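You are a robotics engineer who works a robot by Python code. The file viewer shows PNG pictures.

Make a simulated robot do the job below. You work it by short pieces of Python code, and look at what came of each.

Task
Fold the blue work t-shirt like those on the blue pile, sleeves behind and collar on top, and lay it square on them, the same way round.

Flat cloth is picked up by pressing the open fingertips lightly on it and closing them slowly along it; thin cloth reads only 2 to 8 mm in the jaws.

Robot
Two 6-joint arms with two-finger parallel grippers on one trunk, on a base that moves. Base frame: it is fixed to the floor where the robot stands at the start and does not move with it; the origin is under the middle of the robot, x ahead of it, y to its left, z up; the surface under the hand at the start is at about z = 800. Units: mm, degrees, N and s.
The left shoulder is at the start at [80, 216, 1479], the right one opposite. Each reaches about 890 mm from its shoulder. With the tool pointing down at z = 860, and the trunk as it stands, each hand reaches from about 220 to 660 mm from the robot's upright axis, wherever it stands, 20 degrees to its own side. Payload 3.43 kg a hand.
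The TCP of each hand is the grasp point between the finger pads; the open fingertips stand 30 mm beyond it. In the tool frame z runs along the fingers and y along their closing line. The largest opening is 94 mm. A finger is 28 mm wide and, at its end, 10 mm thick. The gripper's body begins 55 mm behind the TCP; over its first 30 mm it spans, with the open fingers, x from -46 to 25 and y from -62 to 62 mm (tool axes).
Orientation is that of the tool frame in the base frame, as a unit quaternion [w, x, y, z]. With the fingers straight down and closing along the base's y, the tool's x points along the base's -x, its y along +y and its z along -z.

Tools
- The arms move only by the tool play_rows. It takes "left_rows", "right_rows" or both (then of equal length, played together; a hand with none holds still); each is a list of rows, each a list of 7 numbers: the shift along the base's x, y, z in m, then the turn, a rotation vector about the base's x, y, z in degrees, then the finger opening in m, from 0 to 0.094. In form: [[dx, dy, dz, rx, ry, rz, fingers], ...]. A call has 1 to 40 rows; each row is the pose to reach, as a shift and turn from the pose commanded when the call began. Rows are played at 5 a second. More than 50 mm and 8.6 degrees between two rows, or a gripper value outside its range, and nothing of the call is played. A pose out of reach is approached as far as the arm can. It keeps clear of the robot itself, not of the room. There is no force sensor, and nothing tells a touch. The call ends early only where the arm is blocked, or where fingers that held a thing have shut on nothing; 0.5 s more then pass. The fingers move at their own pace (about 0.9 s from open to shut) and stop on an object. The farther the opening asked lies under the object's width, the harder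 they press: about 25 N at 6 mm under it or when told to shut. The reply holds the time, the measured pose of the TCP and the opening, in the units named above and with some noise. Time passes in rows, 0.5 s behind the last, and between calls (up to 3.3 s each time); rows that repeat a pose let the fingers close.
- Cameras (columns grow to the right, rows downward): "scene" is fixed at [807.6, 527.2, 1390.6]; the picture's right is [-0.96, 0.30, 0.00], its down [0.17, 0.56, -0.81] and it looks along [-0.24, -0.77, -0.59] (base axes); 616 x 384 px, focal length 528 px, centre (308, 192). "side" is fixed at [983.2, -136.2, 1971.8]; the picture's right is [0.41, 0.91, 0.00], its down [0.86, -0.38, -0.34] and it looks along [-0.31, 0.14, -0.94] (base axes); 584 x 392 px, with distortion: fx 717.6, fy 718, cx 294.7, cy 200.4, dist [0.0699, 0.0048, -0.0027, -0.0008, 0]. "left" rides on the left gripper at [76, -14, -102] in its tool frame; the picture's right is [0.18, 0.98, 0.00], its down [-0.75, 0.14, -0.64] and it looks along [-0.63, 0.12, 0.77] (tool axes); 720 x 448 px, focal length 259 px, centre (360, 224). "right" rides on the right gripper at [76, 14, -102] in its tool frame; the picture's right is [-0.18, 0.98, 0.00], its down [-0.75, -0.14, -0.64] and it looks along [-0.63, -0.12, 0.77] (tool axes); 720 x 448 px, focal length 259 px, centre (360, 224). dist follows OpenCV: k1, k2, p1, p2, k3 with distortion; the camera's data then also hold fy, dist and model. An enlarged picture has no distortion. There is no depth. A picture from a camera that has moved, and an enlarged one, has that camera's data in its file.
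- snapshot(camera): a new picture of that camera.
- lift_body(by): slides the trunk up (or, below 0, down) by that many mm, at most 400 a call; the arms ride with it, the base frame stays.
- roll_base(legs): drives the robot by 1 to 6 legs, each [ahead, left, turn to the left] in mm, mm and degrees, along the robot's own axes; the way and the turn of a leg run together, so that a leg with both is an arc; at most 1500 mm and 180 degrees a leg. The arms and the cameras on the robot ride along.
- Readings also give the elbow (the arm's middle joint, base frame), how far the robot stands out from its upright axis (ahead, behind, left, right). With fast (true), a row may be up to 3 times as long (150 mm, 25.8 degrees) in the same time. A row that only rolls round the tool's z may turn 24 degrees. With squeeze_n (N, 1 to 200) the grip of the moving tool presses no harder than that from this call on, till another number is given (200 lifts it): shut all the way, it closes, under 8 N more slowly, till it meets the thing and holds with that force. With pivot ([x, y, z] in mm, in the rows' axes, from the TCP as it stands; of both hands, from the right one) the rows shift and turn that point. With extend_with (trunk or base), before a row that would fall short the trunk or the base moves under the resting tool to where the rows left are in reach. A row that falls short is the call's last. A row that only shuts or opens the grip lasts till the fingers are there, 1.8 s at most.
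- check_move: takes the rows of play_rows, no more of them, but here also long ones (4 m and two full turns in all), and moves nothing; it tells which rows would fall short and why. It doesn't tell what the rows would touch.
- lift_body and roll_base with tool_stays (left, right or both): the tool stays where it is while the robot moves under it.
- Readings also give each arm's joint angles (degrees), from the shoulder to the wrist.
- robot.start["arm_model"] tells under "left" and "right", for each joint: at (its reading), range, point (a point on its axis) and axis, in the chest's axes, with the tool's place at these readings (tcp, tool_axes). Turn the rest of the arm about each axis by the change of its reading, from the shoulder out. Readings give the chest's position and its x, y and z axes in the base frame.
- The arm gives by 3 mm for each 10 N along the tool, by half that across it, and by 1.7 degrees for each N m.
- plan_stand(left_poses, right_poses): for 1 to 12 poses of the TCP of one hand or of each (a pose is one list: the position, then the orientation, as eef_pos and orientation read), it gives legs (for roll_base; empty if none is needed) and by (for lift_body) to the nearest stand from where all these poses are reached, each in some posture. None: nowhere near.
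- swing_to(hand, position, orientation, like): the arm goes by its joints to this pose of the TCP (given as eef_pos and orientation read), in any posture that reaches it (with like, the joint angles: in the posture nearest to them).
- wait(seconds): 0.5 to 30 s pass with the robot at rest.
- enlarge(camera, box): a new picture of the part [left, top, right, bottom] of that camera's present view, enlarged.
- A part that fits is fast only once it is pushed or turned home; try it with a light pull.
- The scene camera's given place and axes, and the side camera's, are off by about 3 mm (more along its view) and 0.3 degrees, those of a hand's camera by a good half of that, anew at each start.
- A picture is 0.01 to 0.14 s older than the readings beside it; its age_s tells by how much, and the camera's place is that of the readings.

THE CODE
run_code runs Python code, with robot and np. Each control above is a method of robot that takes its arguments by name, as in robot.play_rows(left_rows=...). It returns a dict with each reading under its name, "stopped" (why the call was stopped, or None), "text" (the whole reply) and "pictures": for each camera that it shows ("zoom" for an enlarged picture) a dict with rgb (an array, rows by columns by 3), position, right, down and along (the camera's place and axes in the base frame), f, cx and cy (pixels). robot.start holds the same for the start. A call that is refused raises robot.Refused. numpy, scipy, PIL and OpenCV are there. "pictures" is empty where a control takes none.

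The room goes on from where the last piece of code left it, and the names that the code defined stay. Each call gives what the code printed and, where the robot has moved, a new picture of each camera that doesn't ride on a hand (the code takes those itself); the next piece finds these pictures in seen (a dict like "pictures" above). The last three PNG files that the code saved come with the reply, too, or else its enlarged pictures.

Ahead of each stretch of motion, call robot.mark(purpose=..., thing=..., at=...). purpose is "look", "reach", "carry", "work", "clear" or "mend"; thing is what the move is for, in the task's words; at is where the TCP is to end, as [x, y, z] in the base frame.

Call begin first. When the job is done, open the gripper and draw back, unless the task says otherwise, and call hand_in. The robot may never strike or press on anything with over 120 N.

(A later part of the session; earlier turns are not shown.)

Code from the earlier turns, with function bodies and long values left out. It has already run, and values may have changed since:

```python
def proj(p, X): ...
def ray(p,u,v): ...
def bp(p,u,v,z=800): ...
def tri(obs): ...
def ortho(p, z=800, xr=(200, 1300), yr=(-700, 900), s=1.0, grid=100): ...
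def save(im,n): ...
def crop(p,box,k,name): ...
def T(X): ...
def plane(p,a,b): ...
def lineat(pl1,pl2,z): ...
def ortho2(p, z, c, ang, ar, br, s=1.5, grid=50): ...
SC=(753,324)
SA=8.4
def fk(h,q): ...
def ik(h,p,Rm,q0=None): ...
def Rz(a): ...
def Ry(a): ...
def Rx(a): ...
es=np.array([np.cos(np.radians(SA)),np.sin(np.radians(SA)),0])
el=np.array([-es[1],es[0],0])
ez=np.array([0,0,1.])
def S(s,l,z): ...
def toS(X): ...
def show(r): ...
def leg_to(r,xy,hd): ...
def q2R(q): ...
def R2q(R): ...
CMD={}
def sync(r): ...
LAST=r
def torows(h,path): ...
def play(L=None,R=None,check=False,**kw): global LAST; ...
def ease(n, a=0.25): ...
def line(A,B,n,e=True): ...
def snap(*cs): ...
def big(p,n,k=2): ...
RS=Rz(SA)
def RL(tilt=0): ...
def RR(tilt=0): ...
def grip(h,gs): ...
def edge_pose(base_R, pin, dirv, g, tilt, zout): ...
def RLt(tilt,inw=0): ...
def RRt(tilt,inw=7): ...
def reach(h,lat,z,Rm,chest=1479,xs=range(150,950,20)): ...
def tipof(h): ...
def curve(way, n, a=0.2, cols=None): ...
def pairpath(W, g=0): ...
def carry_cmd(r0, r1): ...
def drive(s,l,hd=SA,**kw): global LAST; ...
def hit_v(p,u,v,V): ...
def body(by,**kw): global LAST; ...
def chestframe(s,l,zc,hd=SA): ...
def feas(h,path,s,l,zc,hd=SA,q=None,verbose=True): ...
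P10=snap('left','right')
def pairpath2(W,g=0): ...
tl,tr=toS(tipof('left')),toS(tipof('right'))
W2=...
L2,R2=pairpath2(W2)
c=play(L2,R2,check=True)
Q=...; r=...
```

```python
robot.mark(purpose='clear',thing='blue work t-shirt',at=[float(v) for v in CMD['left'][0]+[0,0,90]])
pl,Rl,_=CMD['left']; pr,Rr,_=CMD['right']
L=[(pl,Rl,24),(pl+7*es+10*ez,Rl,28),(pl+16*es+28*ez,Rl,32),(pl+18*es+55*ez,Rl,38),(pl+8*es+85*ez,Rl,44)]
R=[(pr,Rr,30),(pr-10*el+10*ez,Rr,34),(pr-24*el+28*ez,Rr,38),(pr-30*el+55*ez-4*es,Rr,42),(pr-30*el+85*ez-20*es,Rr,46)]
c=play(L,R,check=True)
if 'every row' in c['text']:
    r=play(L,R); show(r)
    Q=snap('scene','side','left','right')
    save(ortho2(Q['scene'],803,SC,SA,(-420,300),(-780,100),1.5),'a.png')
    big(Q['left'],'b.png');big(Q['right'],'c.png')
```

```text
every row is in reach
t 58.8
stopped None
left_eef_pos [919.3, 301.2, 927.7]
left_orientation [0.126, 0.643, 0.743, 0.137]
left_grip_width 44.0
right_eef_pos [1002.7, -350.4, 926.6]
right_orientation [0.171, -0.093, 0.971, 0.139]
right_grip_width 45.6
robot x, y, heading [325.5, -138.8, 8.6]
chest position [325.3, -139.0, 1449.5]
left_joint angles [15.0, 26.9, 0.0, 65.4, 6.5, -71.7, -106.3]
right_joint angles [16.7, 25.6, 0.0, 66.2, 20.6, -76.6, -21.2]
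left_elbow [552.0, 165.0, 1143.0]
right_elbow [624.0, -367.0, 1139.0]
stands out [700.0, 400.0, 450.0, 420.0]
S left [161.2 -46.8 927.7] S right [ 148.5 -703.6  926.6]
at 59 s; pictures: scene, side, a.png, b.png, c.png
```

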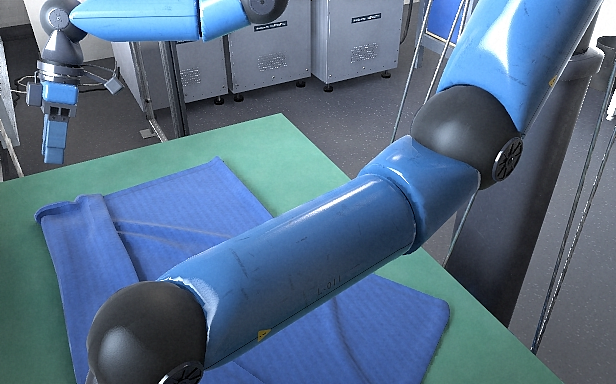

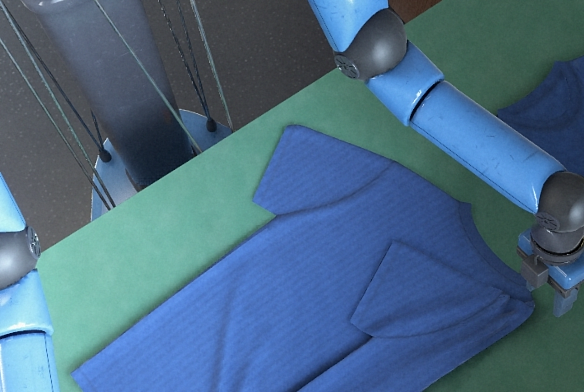

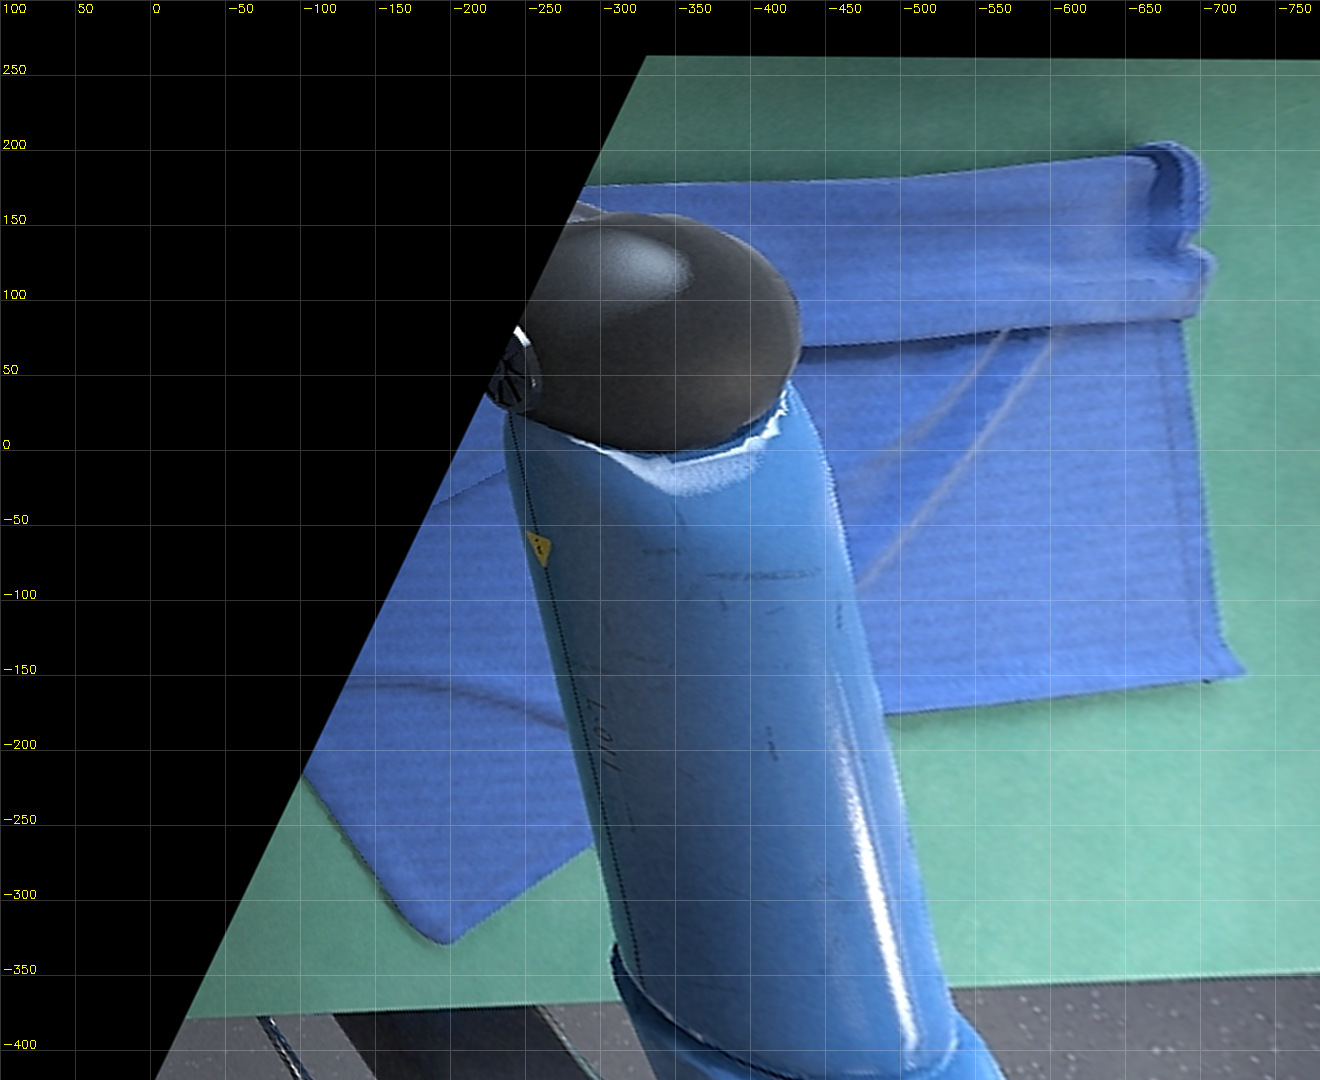

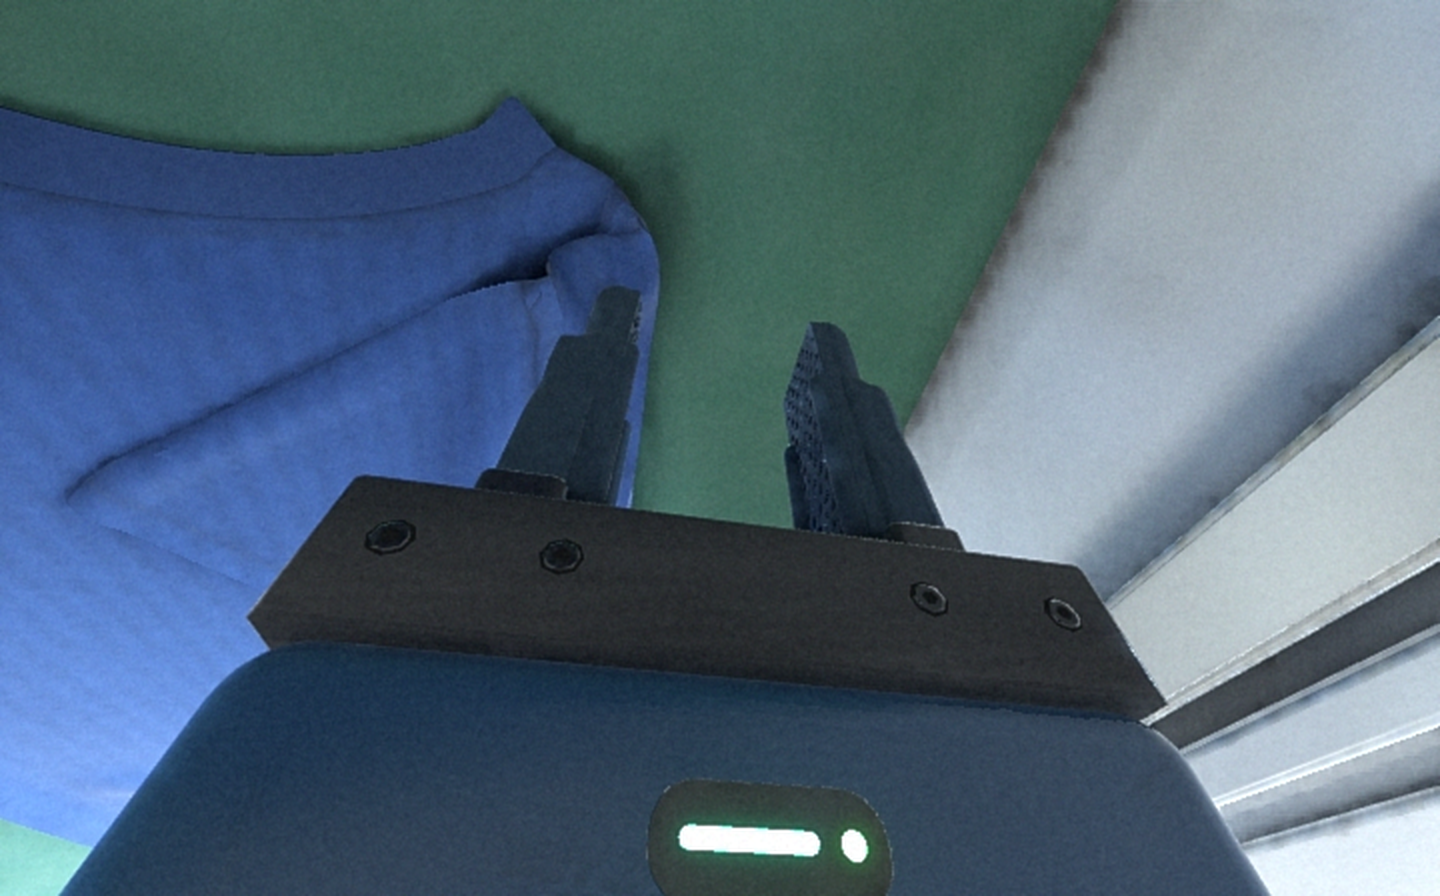

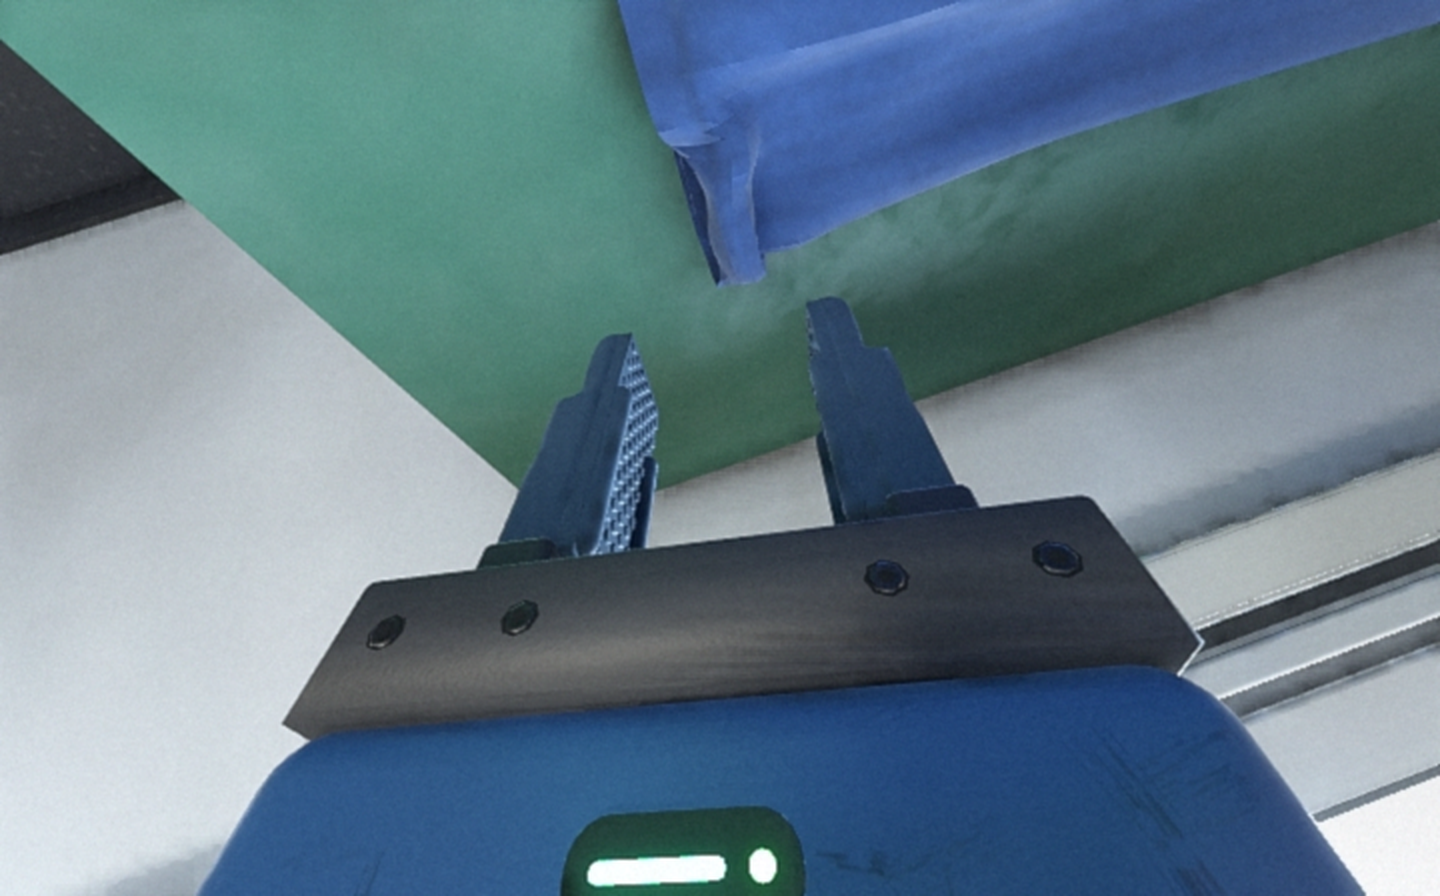

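```python
za=robot.enlarge(camera='scene',box=[360,260,480,360])['pictures']['zoom']
zb=robot.enlarge(camera='scene',box=[20,140,250,260])['pictures']['zoom']
zc=robot.enlarge(camera='side',box=[50,330,140,392])['pictures']['zoom']
save(ortho2(Q['side'],803,SC,SA,(-420,250),(-780,100),1.5),'a.png'); save(za['rgb'],'b.png'); save(np.vstack([zb['rgb'][:, :584],zc['rgb']]),'c.png')
```

```text
at 59 s; pictures: a.png, b.png, c.png
```

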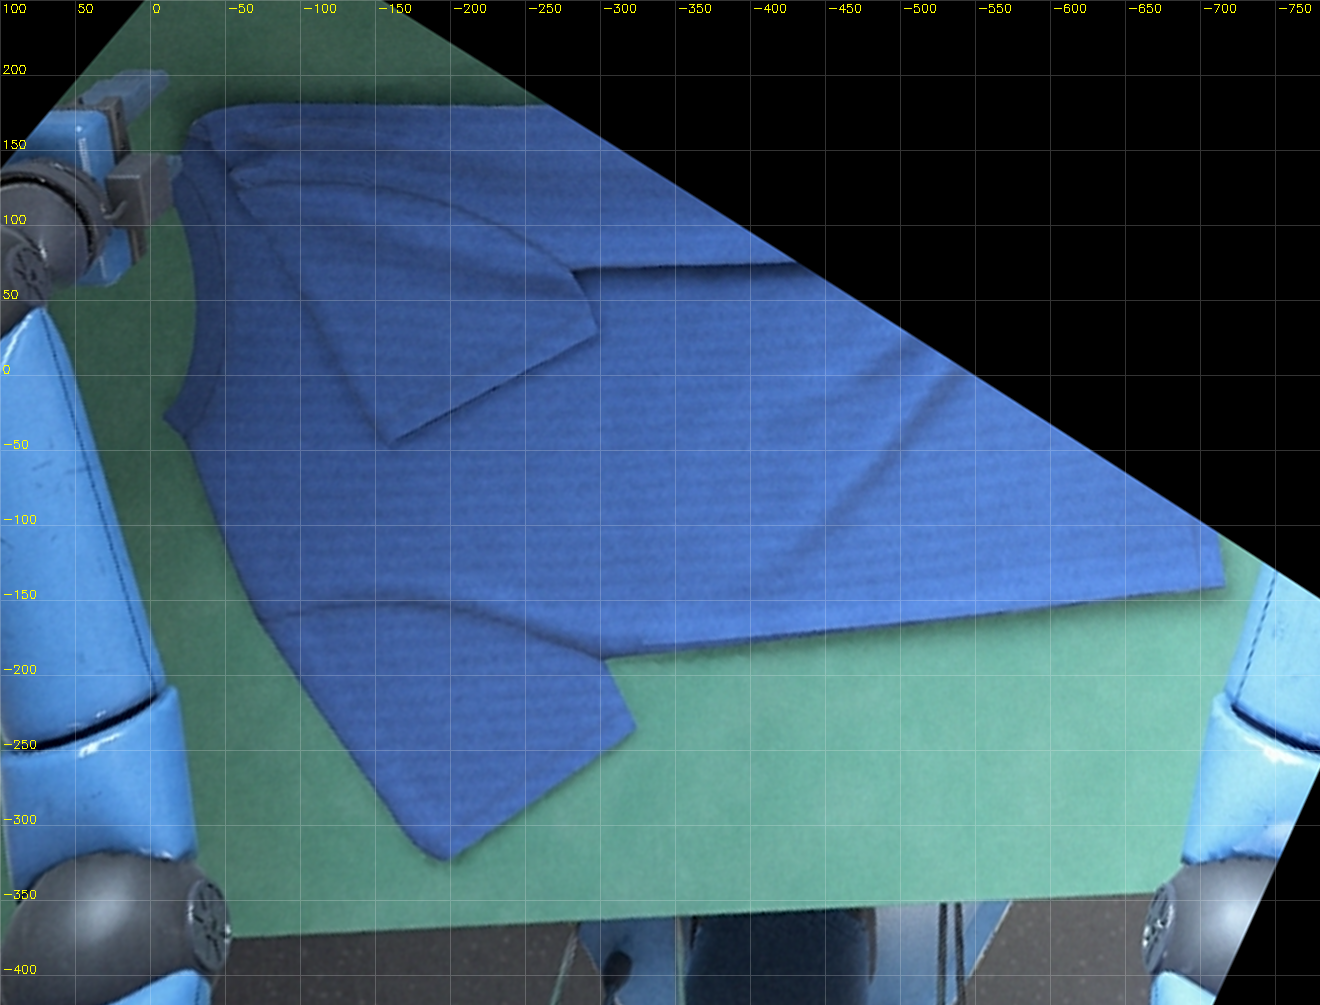

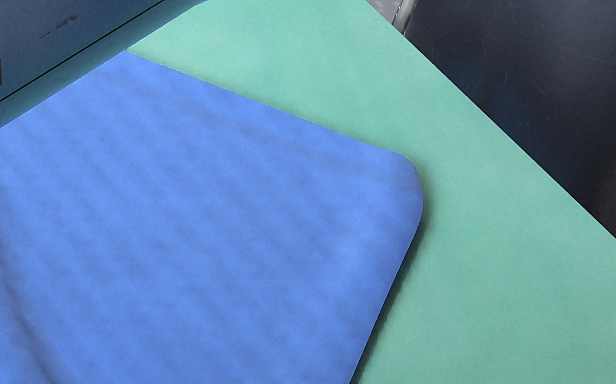

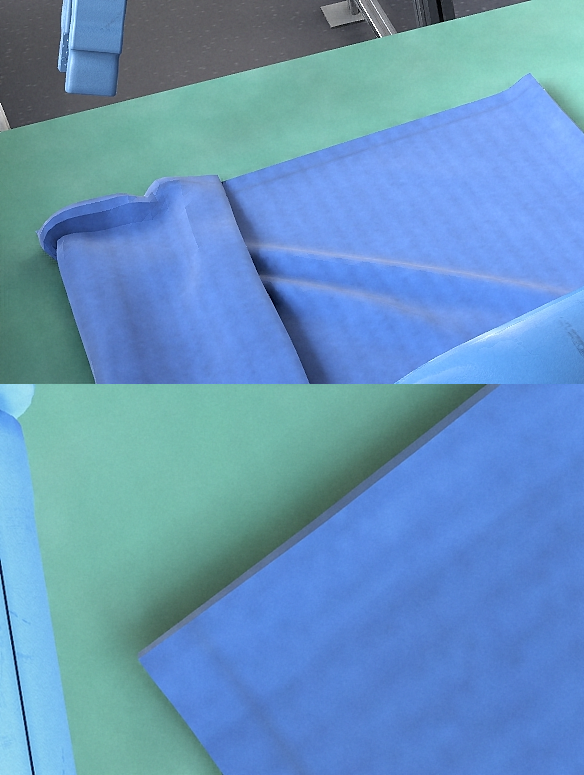

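```python
pinL=S(-290,-192,0); pinR=S(-119,-698,0)
pL,RmL=edge_pose(RL(),pinL,-es,44,3,830); pR,RmR=edge_pose(RR(),pinR,-es,38,3,830)
def arcline(A,B,n,lift):
    P_=line(A,B,n); ts=ease(n)
    return [(p+ez*lift*4*t*(1-t),Rm,g) for (p,Rm,g),t in zip(P_,ts)]
L=arcline(CMD['left'],(pL,RmL,44),16,15); R=arcline(CMD['right'],(pR,RmR,38),16,15)
feas('left',L,-490,-395,1449);feas('right',R,-490,-395,1449)
c=play(L,R,check=True)
robot.mark(purpose='reach',thing='near sleeve and hem corner of the blue work t-shirt',at=[float(v) for v in pL-32*ez])
if 'every row' in c['text']:
    r=play(L,R); show(r)
    Q=snap('scene','side','left','right')
    save(ortho2(Q['scene'],803,SC,SA,(-420,300),(-780,100),1.5),'a.png')
    a=ortho2(Q['left'],803,SC,SA,(-400,-150),(-330,-80),2.5)
    b=ortho2(Q['right'],803,SC,SA,(-220,30),(-800,-550),2.5)
    save(np.hstack([a,b]),'b.png'); big(Q['right'],'c.png')
```

```text
left max err 0.0 q min [  -8.  -43.    0.   67.   -0.  -89. -105.] q max [ 15.  26.   0. 123.   5. -73. -82.] 
right max err 0.0 q min [  17.  -13.    0.   66.    1.  -95. -109.] q max [ 19.  26.   0. 106.  21. -77. -24.] 
every row is in reach
t 62.7
stopped None
left_eef_pos [466.7, 88.4, 862.2]
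left_orientation [0.023, 0.655, 0.755, 0.02]
left_grip_width 44.0
right_eef_pos [711.5, -386.9, 861.6]
right_orientation [-0.02, 0.754, -0.656, 0.018]
right_grip_width 39.6
robot x, y, heading [325.6, -138.8, 8.6]
chest position [324.6, -139.2, 1449.5]
left_joint angles [-6.8, -43.5, 0.0, 123.0, 0.1, -76.0, -83.6]
right_joint angles [18.8, -13.7, 0.0, 106.4, 1.0, -89.6, -108.3]
left_elbow [149.0, 79.0, 1161.0]
right_elbow [386.0, -331.0, 1089.0]
stands out [390.0, 400.0, 380.0, 410.0]
S left [-317.6 -191.2  862.2] S right [-144.9 -697.2  861.6]
at 63 s; pictures: scene, side, a.png, b.png, c.png
```

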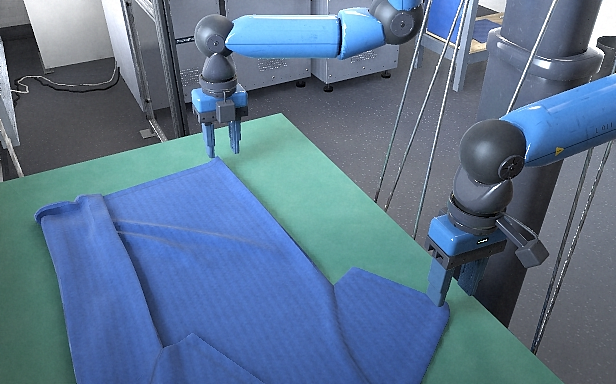

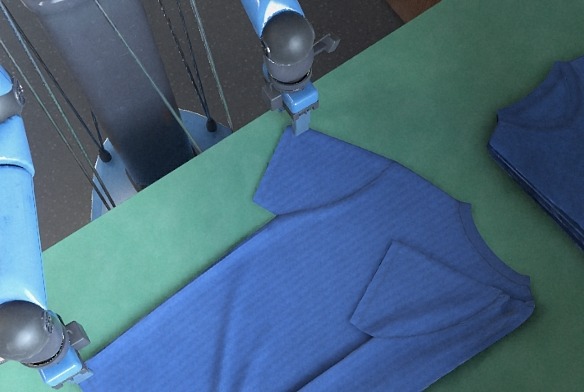

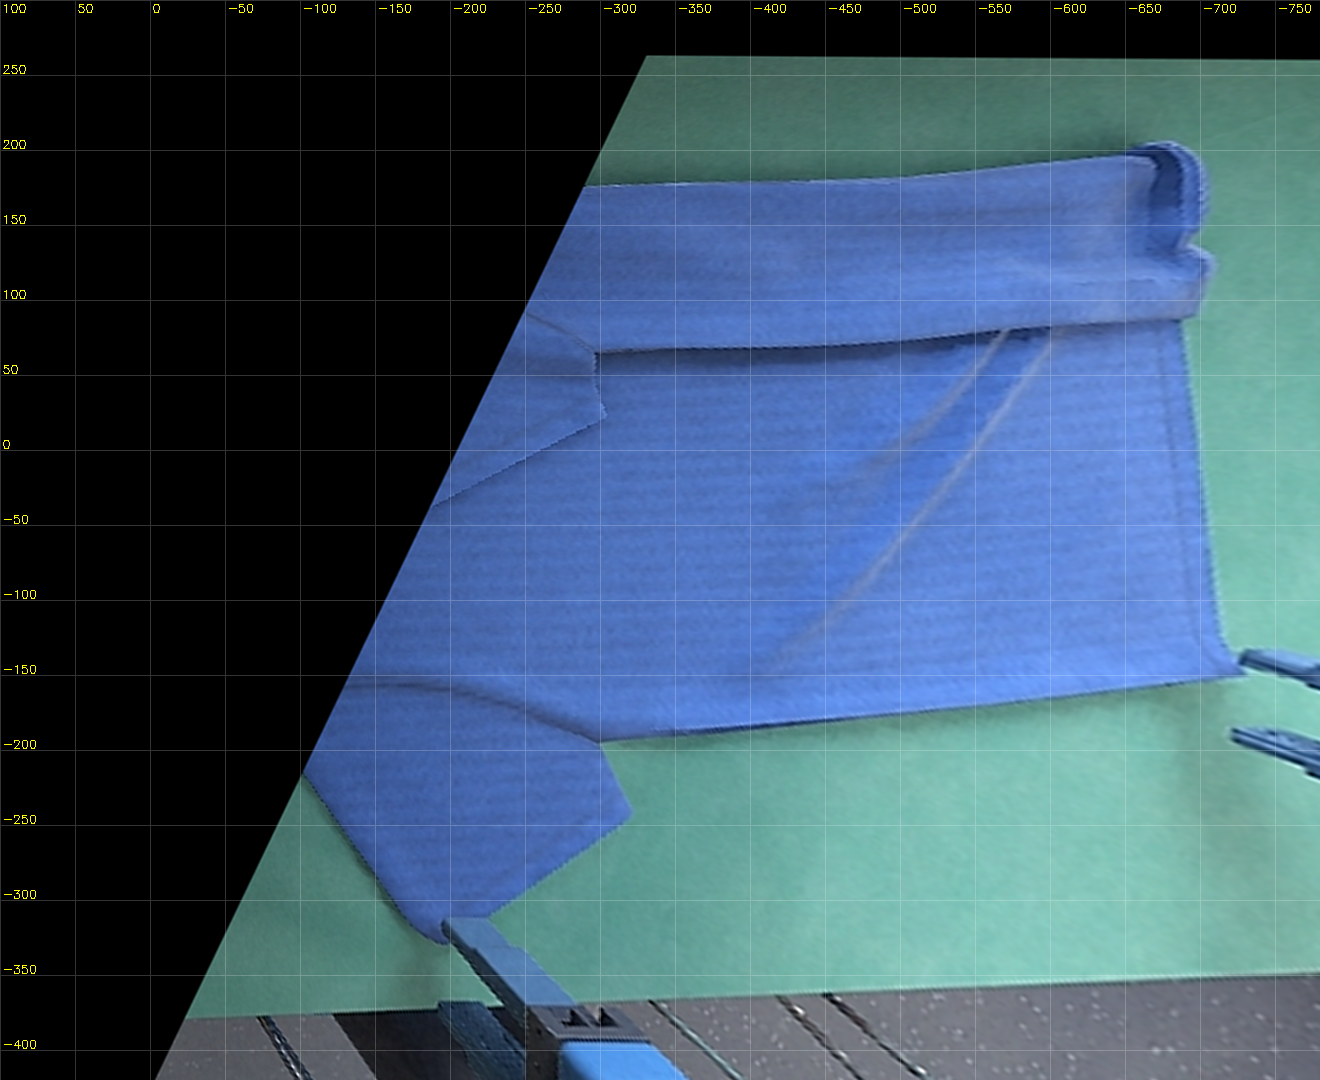

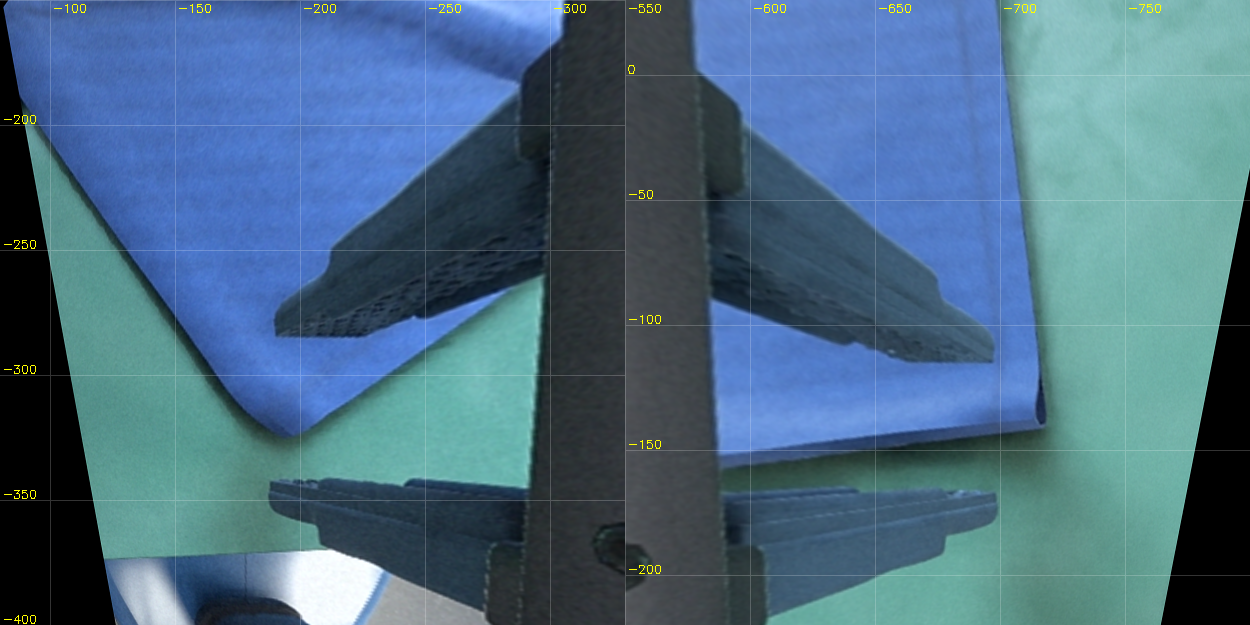

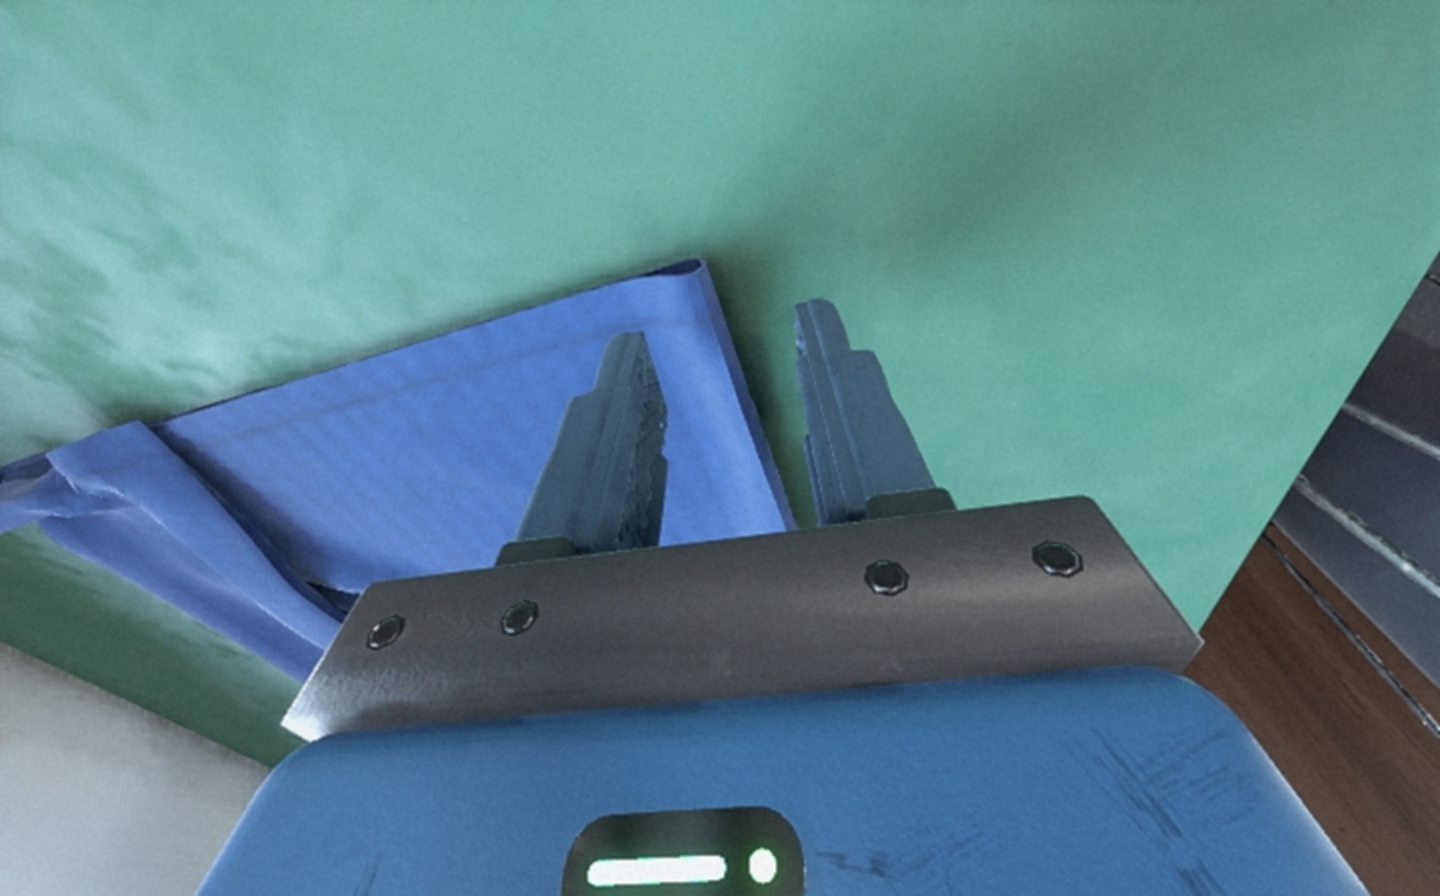

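```python
def resync():
    g={h:CMD[h][2] for h in CMD}; sync(LAST)
    for h in CMD: CMD[h]=(CMD[h][0],CMD[h][1],g[h])
resync()
def edge_path(h,baseR,pin,dirv,g0,n=8,t0=3,t1=7,z=797.5,gend=6,ndown=3):
    p,Rm=edge_pose(baseR,pin,dirv,g0,t0,z)
    out=line(CMD[h],(p,Rm,g0),ndown); out+=[out[-1]]
    for k in range(1,n+1):
        g=g0+(gend-g0)*k/n; t=t0+(t1-t0)*(k/n)**1.5
        p,Rm=edge_pose(baseR,pin,dirv,g,t,z); out.append((p,Rm,g if k<n else 0))
    return out+[out[-1]]
pinL=S(-290,-193,0); pinR=S(-116,-697,0)
L=edge_path('left',RL(),pinL,-es,44); R=edge_path('right',RR(),pinR,-es,38)
r=play(L,R); show(r)
Q=snap('left','right')
big(Q['left'],'a.png');big(Q['right'],'b.png')
```

```text
t 65.8
stopped None
left_eef_pos [485.5, 88.5, 831.3]
left_orientation [0.041, 0.651, 0.756, 0.045]
left_grip_width 3.4
right_eef_pos [732.2, -383.8, 831.6]
right_orientation [-0.046, 0.756, -0.651, 0.042]
right_grip_width 2.8
robot x, y, heading [325.5, -138.8, 8.6]
chest position [321.9, -139.4, 1449.6]
left_joint angles [-8.8, -40.5, 0.0, 116.0, -0.9, -68.7, -81.0]
right_joint angles [18.2, -11.9, 0.0, 99.0, 2.0, -80.4, -108.3]
left_elbow [164.0, 87.0, 1150.0]
right_elbow [398.0, -334.0, 1088.0]
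stands out [410.0, 400.0, 380.0, 410.0]
S left [-299.  -193.9  831.3] S right [-124.  -697.2  831.6]
at 66 s; pictures: scene, side, a.png, b.png
```

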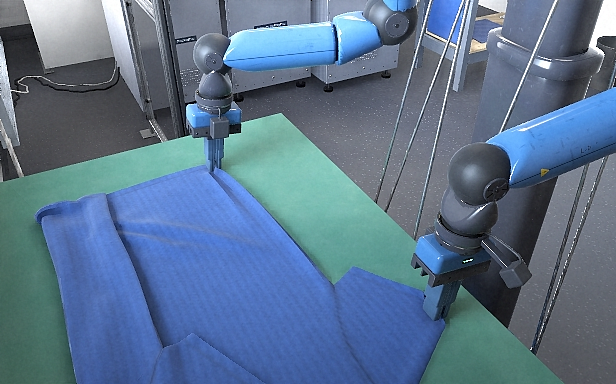

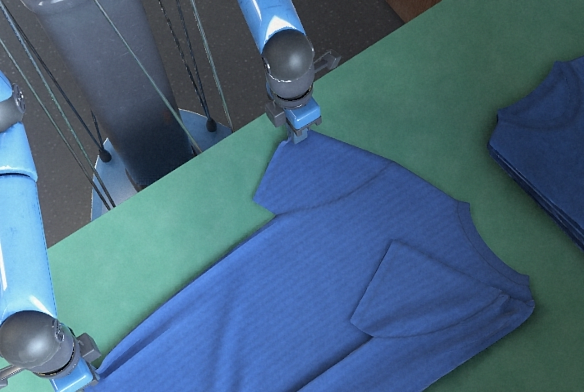

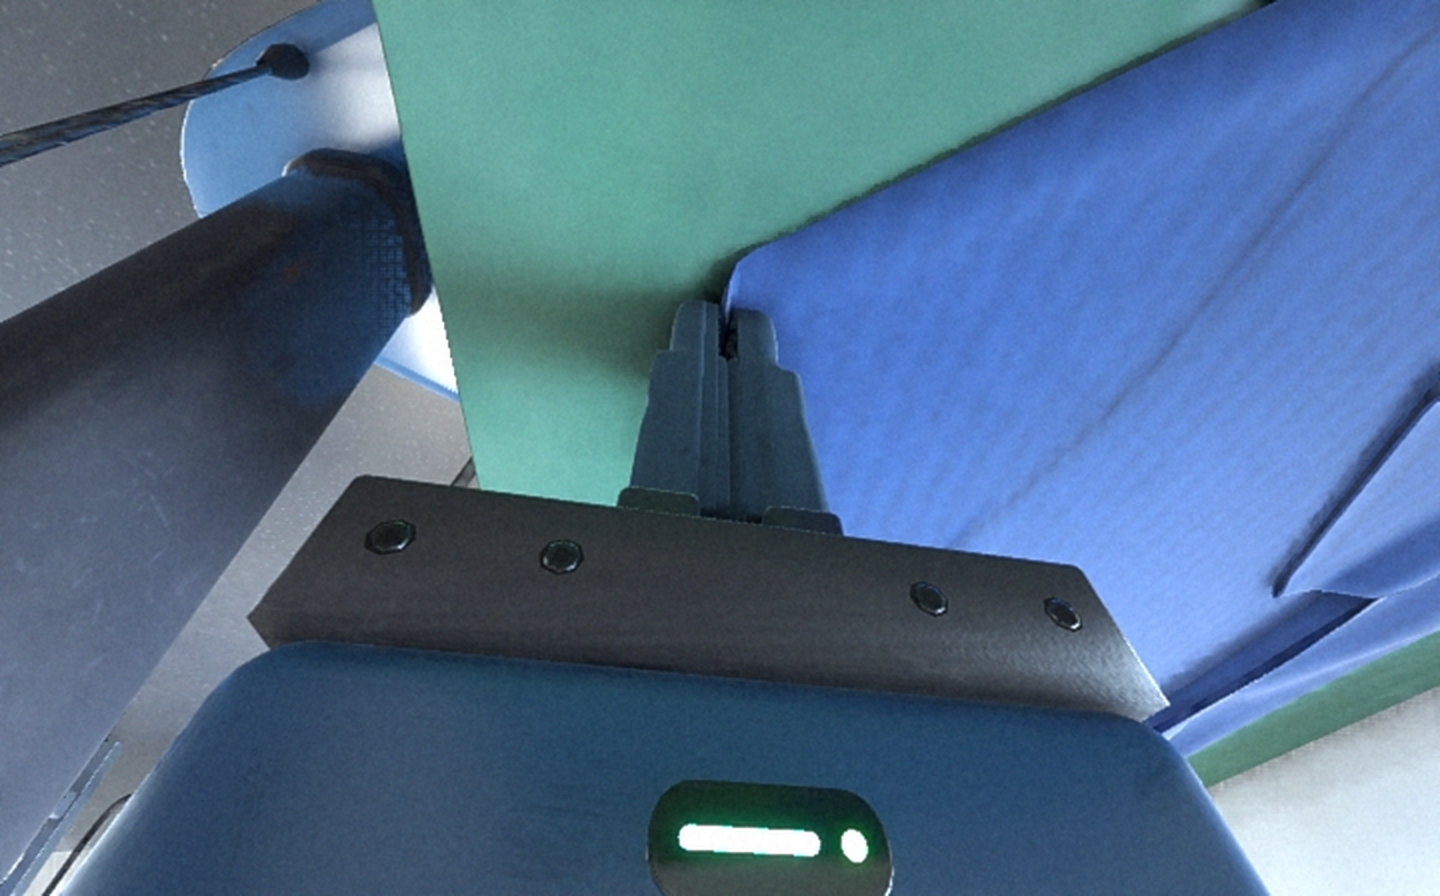

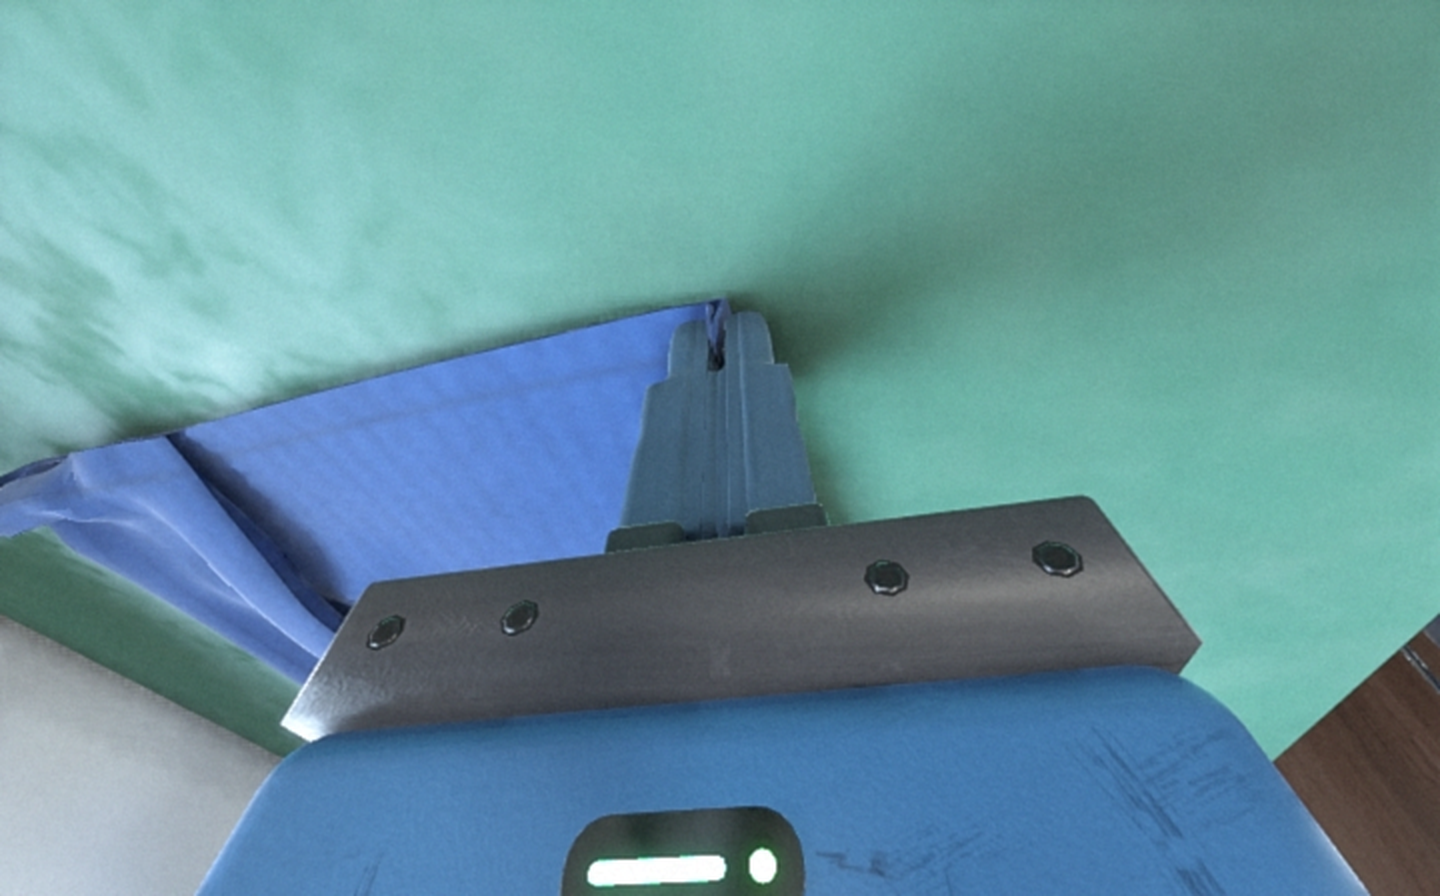

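```python
n=18; ts=ease(n,0.2); L=[];R=[]
for t in ts:
    th=t*np.pi*0.945
    # left: sleeve tip
    s=-95-198*np.cos(th); z=801+175*np.sin(th)+4*t; l=-193+15*(1-np.cos(th))/2
    a=RL(np.interp(t,[0,.45,1],[7,10,-3])); L.append((S(s,l,z)-30*a[:,2],a,0))
    th=t*np.pi*0.90
    s=-76-43.5*np.cos(th); z=801+44*np.sin(th)+4*t; l=-697+2*t
    b=RR(np.interp(t,[0,1],[7,-22])); R.append((S(s,l,z)-30*b[:,2],b,0))
print(toS(L[-1][0]+30*L[-1][1][:,2]),toS(R[-1][0]+30*R[-1][1][:,2]))
feas('left',L,-490,-395,1449);feas('right',R,-490,-395,1449)
c=play(L,R,check=True)
robot.mark(purpose='work',thing='blue work t-shirt: fold the second sleeve and side onto its back',at=[float(v) for v in L[-1][0]])
if 'every row' in c['text']:
    r=play(L,R); show(r)
    Q=snap('scene','side','left','right')
    save(ortho2(Q['side'],806,SC,SA,(-250,280),(-780,100),1.5),'a.png')
    save(ortho2(Q['scene'],806,SC,SA,(-250,280),(-780,100),1.5),'b.png'); big(Q['right'],'c.png')
```

```text
[ 100.1 -178.1  835.1] [ -34.6 -695.   818.6]
left max err 0.0 q min [  -9.  -42.    0.   51.   -1. -112.  -90.] q max [  0.  30.   0. 137.  -0. -70. -81.] 
right max err 0.0 q min [  10.  -12.    0.   60.   -4. -105. -108.] q max [  18.   21.    0.  100.    2.  -82. -100.] 
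every row is in reach
t 70.5
stopped None
left_eef_pos [879.4, 162.4, 865.1]
left_orientation [-0.019, 0.653, 0.757, -0.018]
left_grip_width 2.8
right_eef_pos [831.2, -366.3, 846.4]
right_orientation [0.141, 0.743, -0.642, -0.124]
right_grip_width 2.7
robot x, y, heading [325.6, -138.8, 8.6]
chest position [324.9, -139.0, 1449.5]
left_joint angles [-0.2, 30.6, 0.0, 50.3, -0.4, -84.0, -90.0]
right_joint angles [10.5, 20.7, 0.0, 60.2, -3.7, -102.3, -100.4]
left_elbow [586.0, 118.0, 1157.0]
right_elbow [598.0, -346.0, 1124.0]
stands out [650.0, 400.0, 380.0, 400.0]
S left [ 101.4 -178.3  865.1] S right [ -23.5 -694.3  846.4]
at 71 s; pictures: scene, side, a.png, b.png, c.png
```

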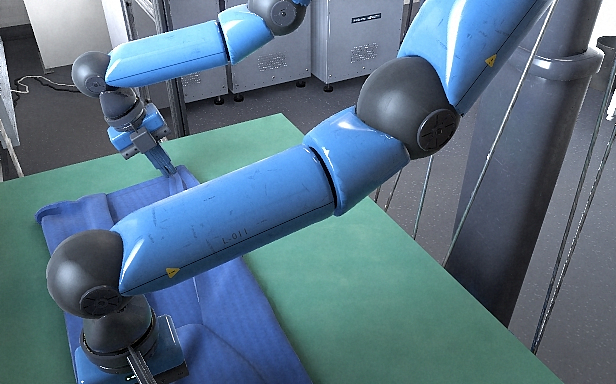

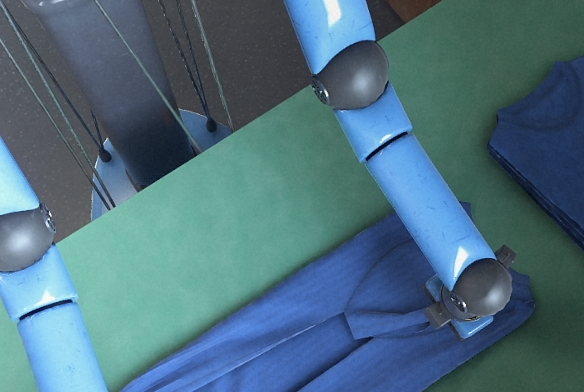

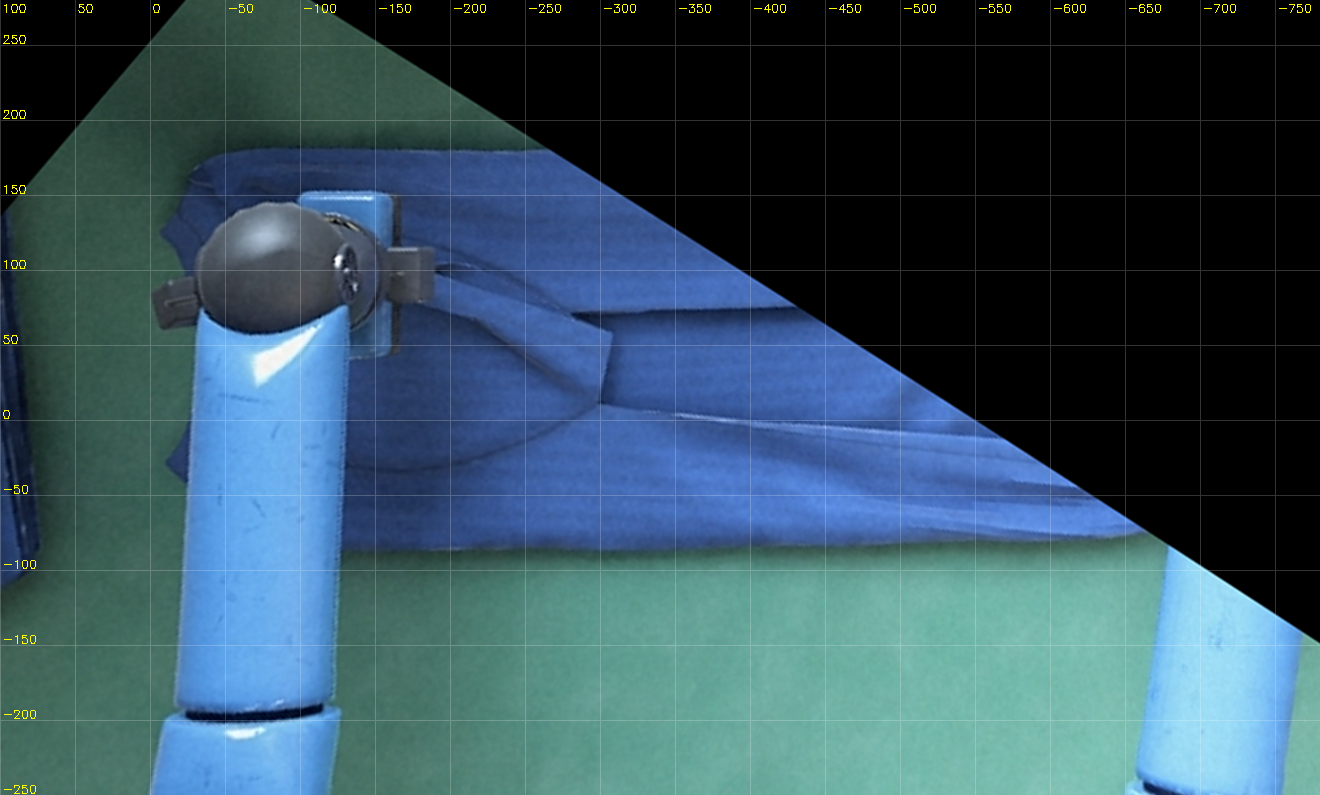

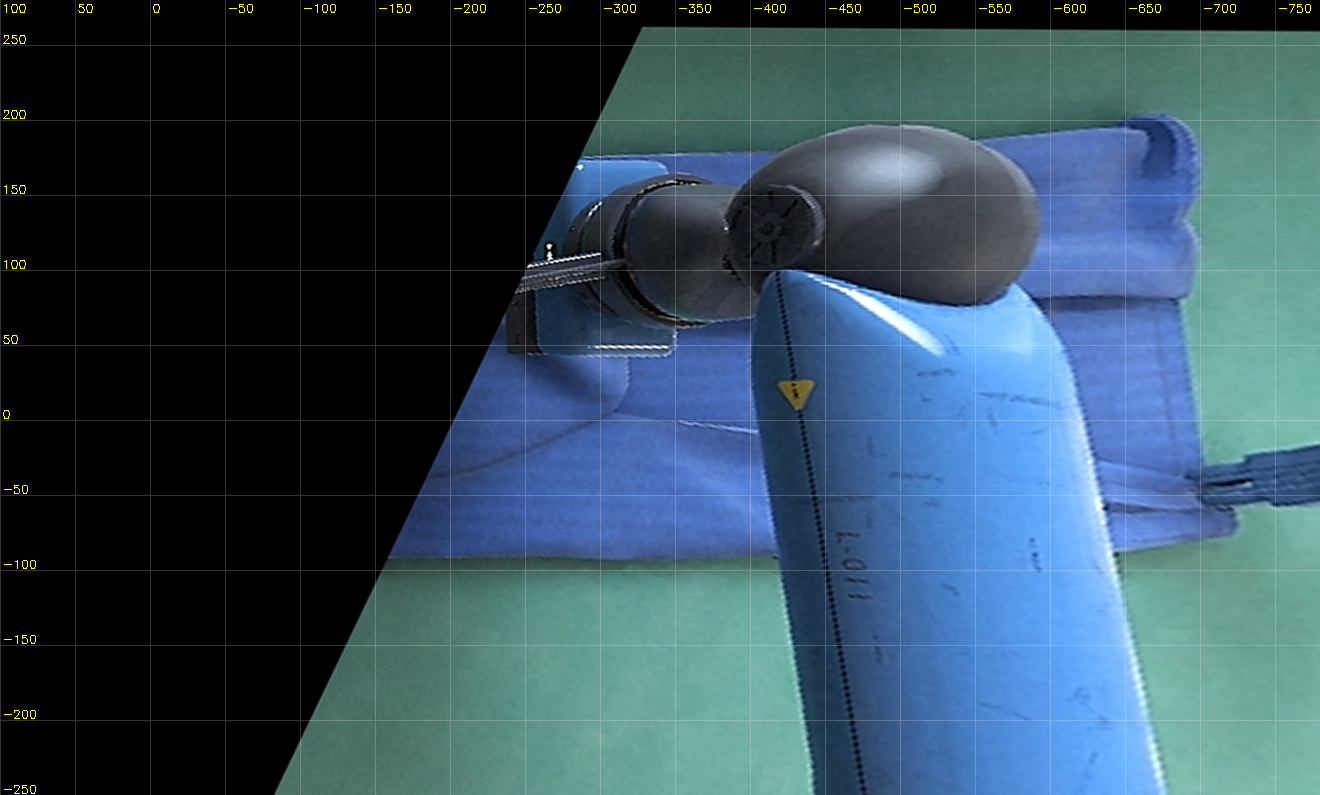

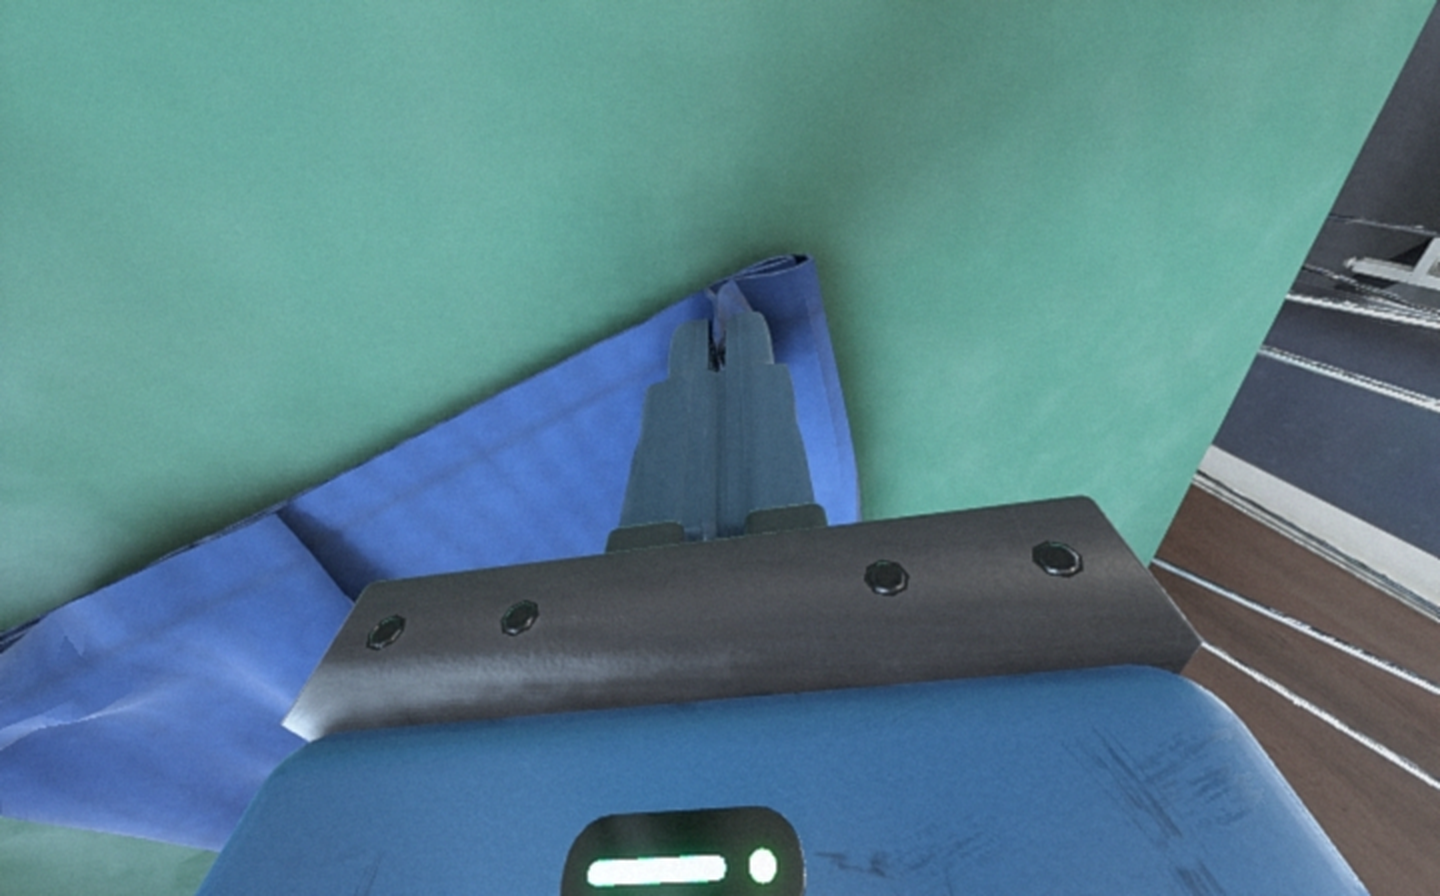

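```python
pl,Rl,_=CMD['left']; pr,Rr,_=CMD['right']
robot.mark(purpose='clear',thing='blue work t-shirt',at=[float(v) for v in pl+30*es+70*ez])
L=[(pl+2*es-8*ez,Rl,20),(pl+6*es-12*ez,Rl,26),(pl+22*es-14*ez,Rl,26),(pl+42*es-10*ez,RL(2),26),(pl+52*es+10*ez,RL(6),32),(pl+48*es+45*ez,RL(8),40),(pl+36*es+70*ez,RL(8),46)]
R=[(pr+1*es,Rr,20),(pr+4*es,RR(-20),26),(pr+18*es-2*ez,RR(-16),26),(pr+36*es,RR(-12),26),(pr+46*es+18*ez,RR(-8),32),(pr+46*es+48*ez,RR(-4),40),(pr+44*es+72*ez,RR(0),46)]
c=play(L,R,check=True)
if 'every row' in c['text']:
    r=play(L,R); show(r)
    Q=snap('scene','side','left','right')
    save(ortho2(Q['side'],806,SC,SA,(-250,280),(-780,100),1.5),'a.png')
    big(Q['left'],'b.png'); big(Q['right'],'c.png')
```

```text
every row is in reach
t 72.5
stopped None
left_eef_pos [915.3, 167.8, 935.1]
left_orientation [0.046, 0.652, 0.755, 0.052]
left_grip_width 46.3
right_eef_pos [875.1, -359.8, 918.1]
right_orientation [0.0, 0.759, -0.651, -0.002]
right_grip_width 45.6
robot x, y, heading [325.6, -138.8, 8.6]
chest position [325.5, -138.9, 1449.5]
left_joint angles [0.0, 27.6, 0.0, 67.7, 0.2, -87.3, -90.2]
right_joint angles [11.2, 13.4, 0.0, 86.4, 0.2, -99.9, -101.3]
left_elbow [570.0, 116.0, 1146.0]
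right_elbow [556.0, -346.0, 1106.0]
stands out [670.0, 400.0, 380.0, 400.0]
S left [ 137.7 -178.2  935.1] S right [  20.9 -694.3  918.1]
at 73 s; pictures: scene, side, a.png, b.png, c.png
```

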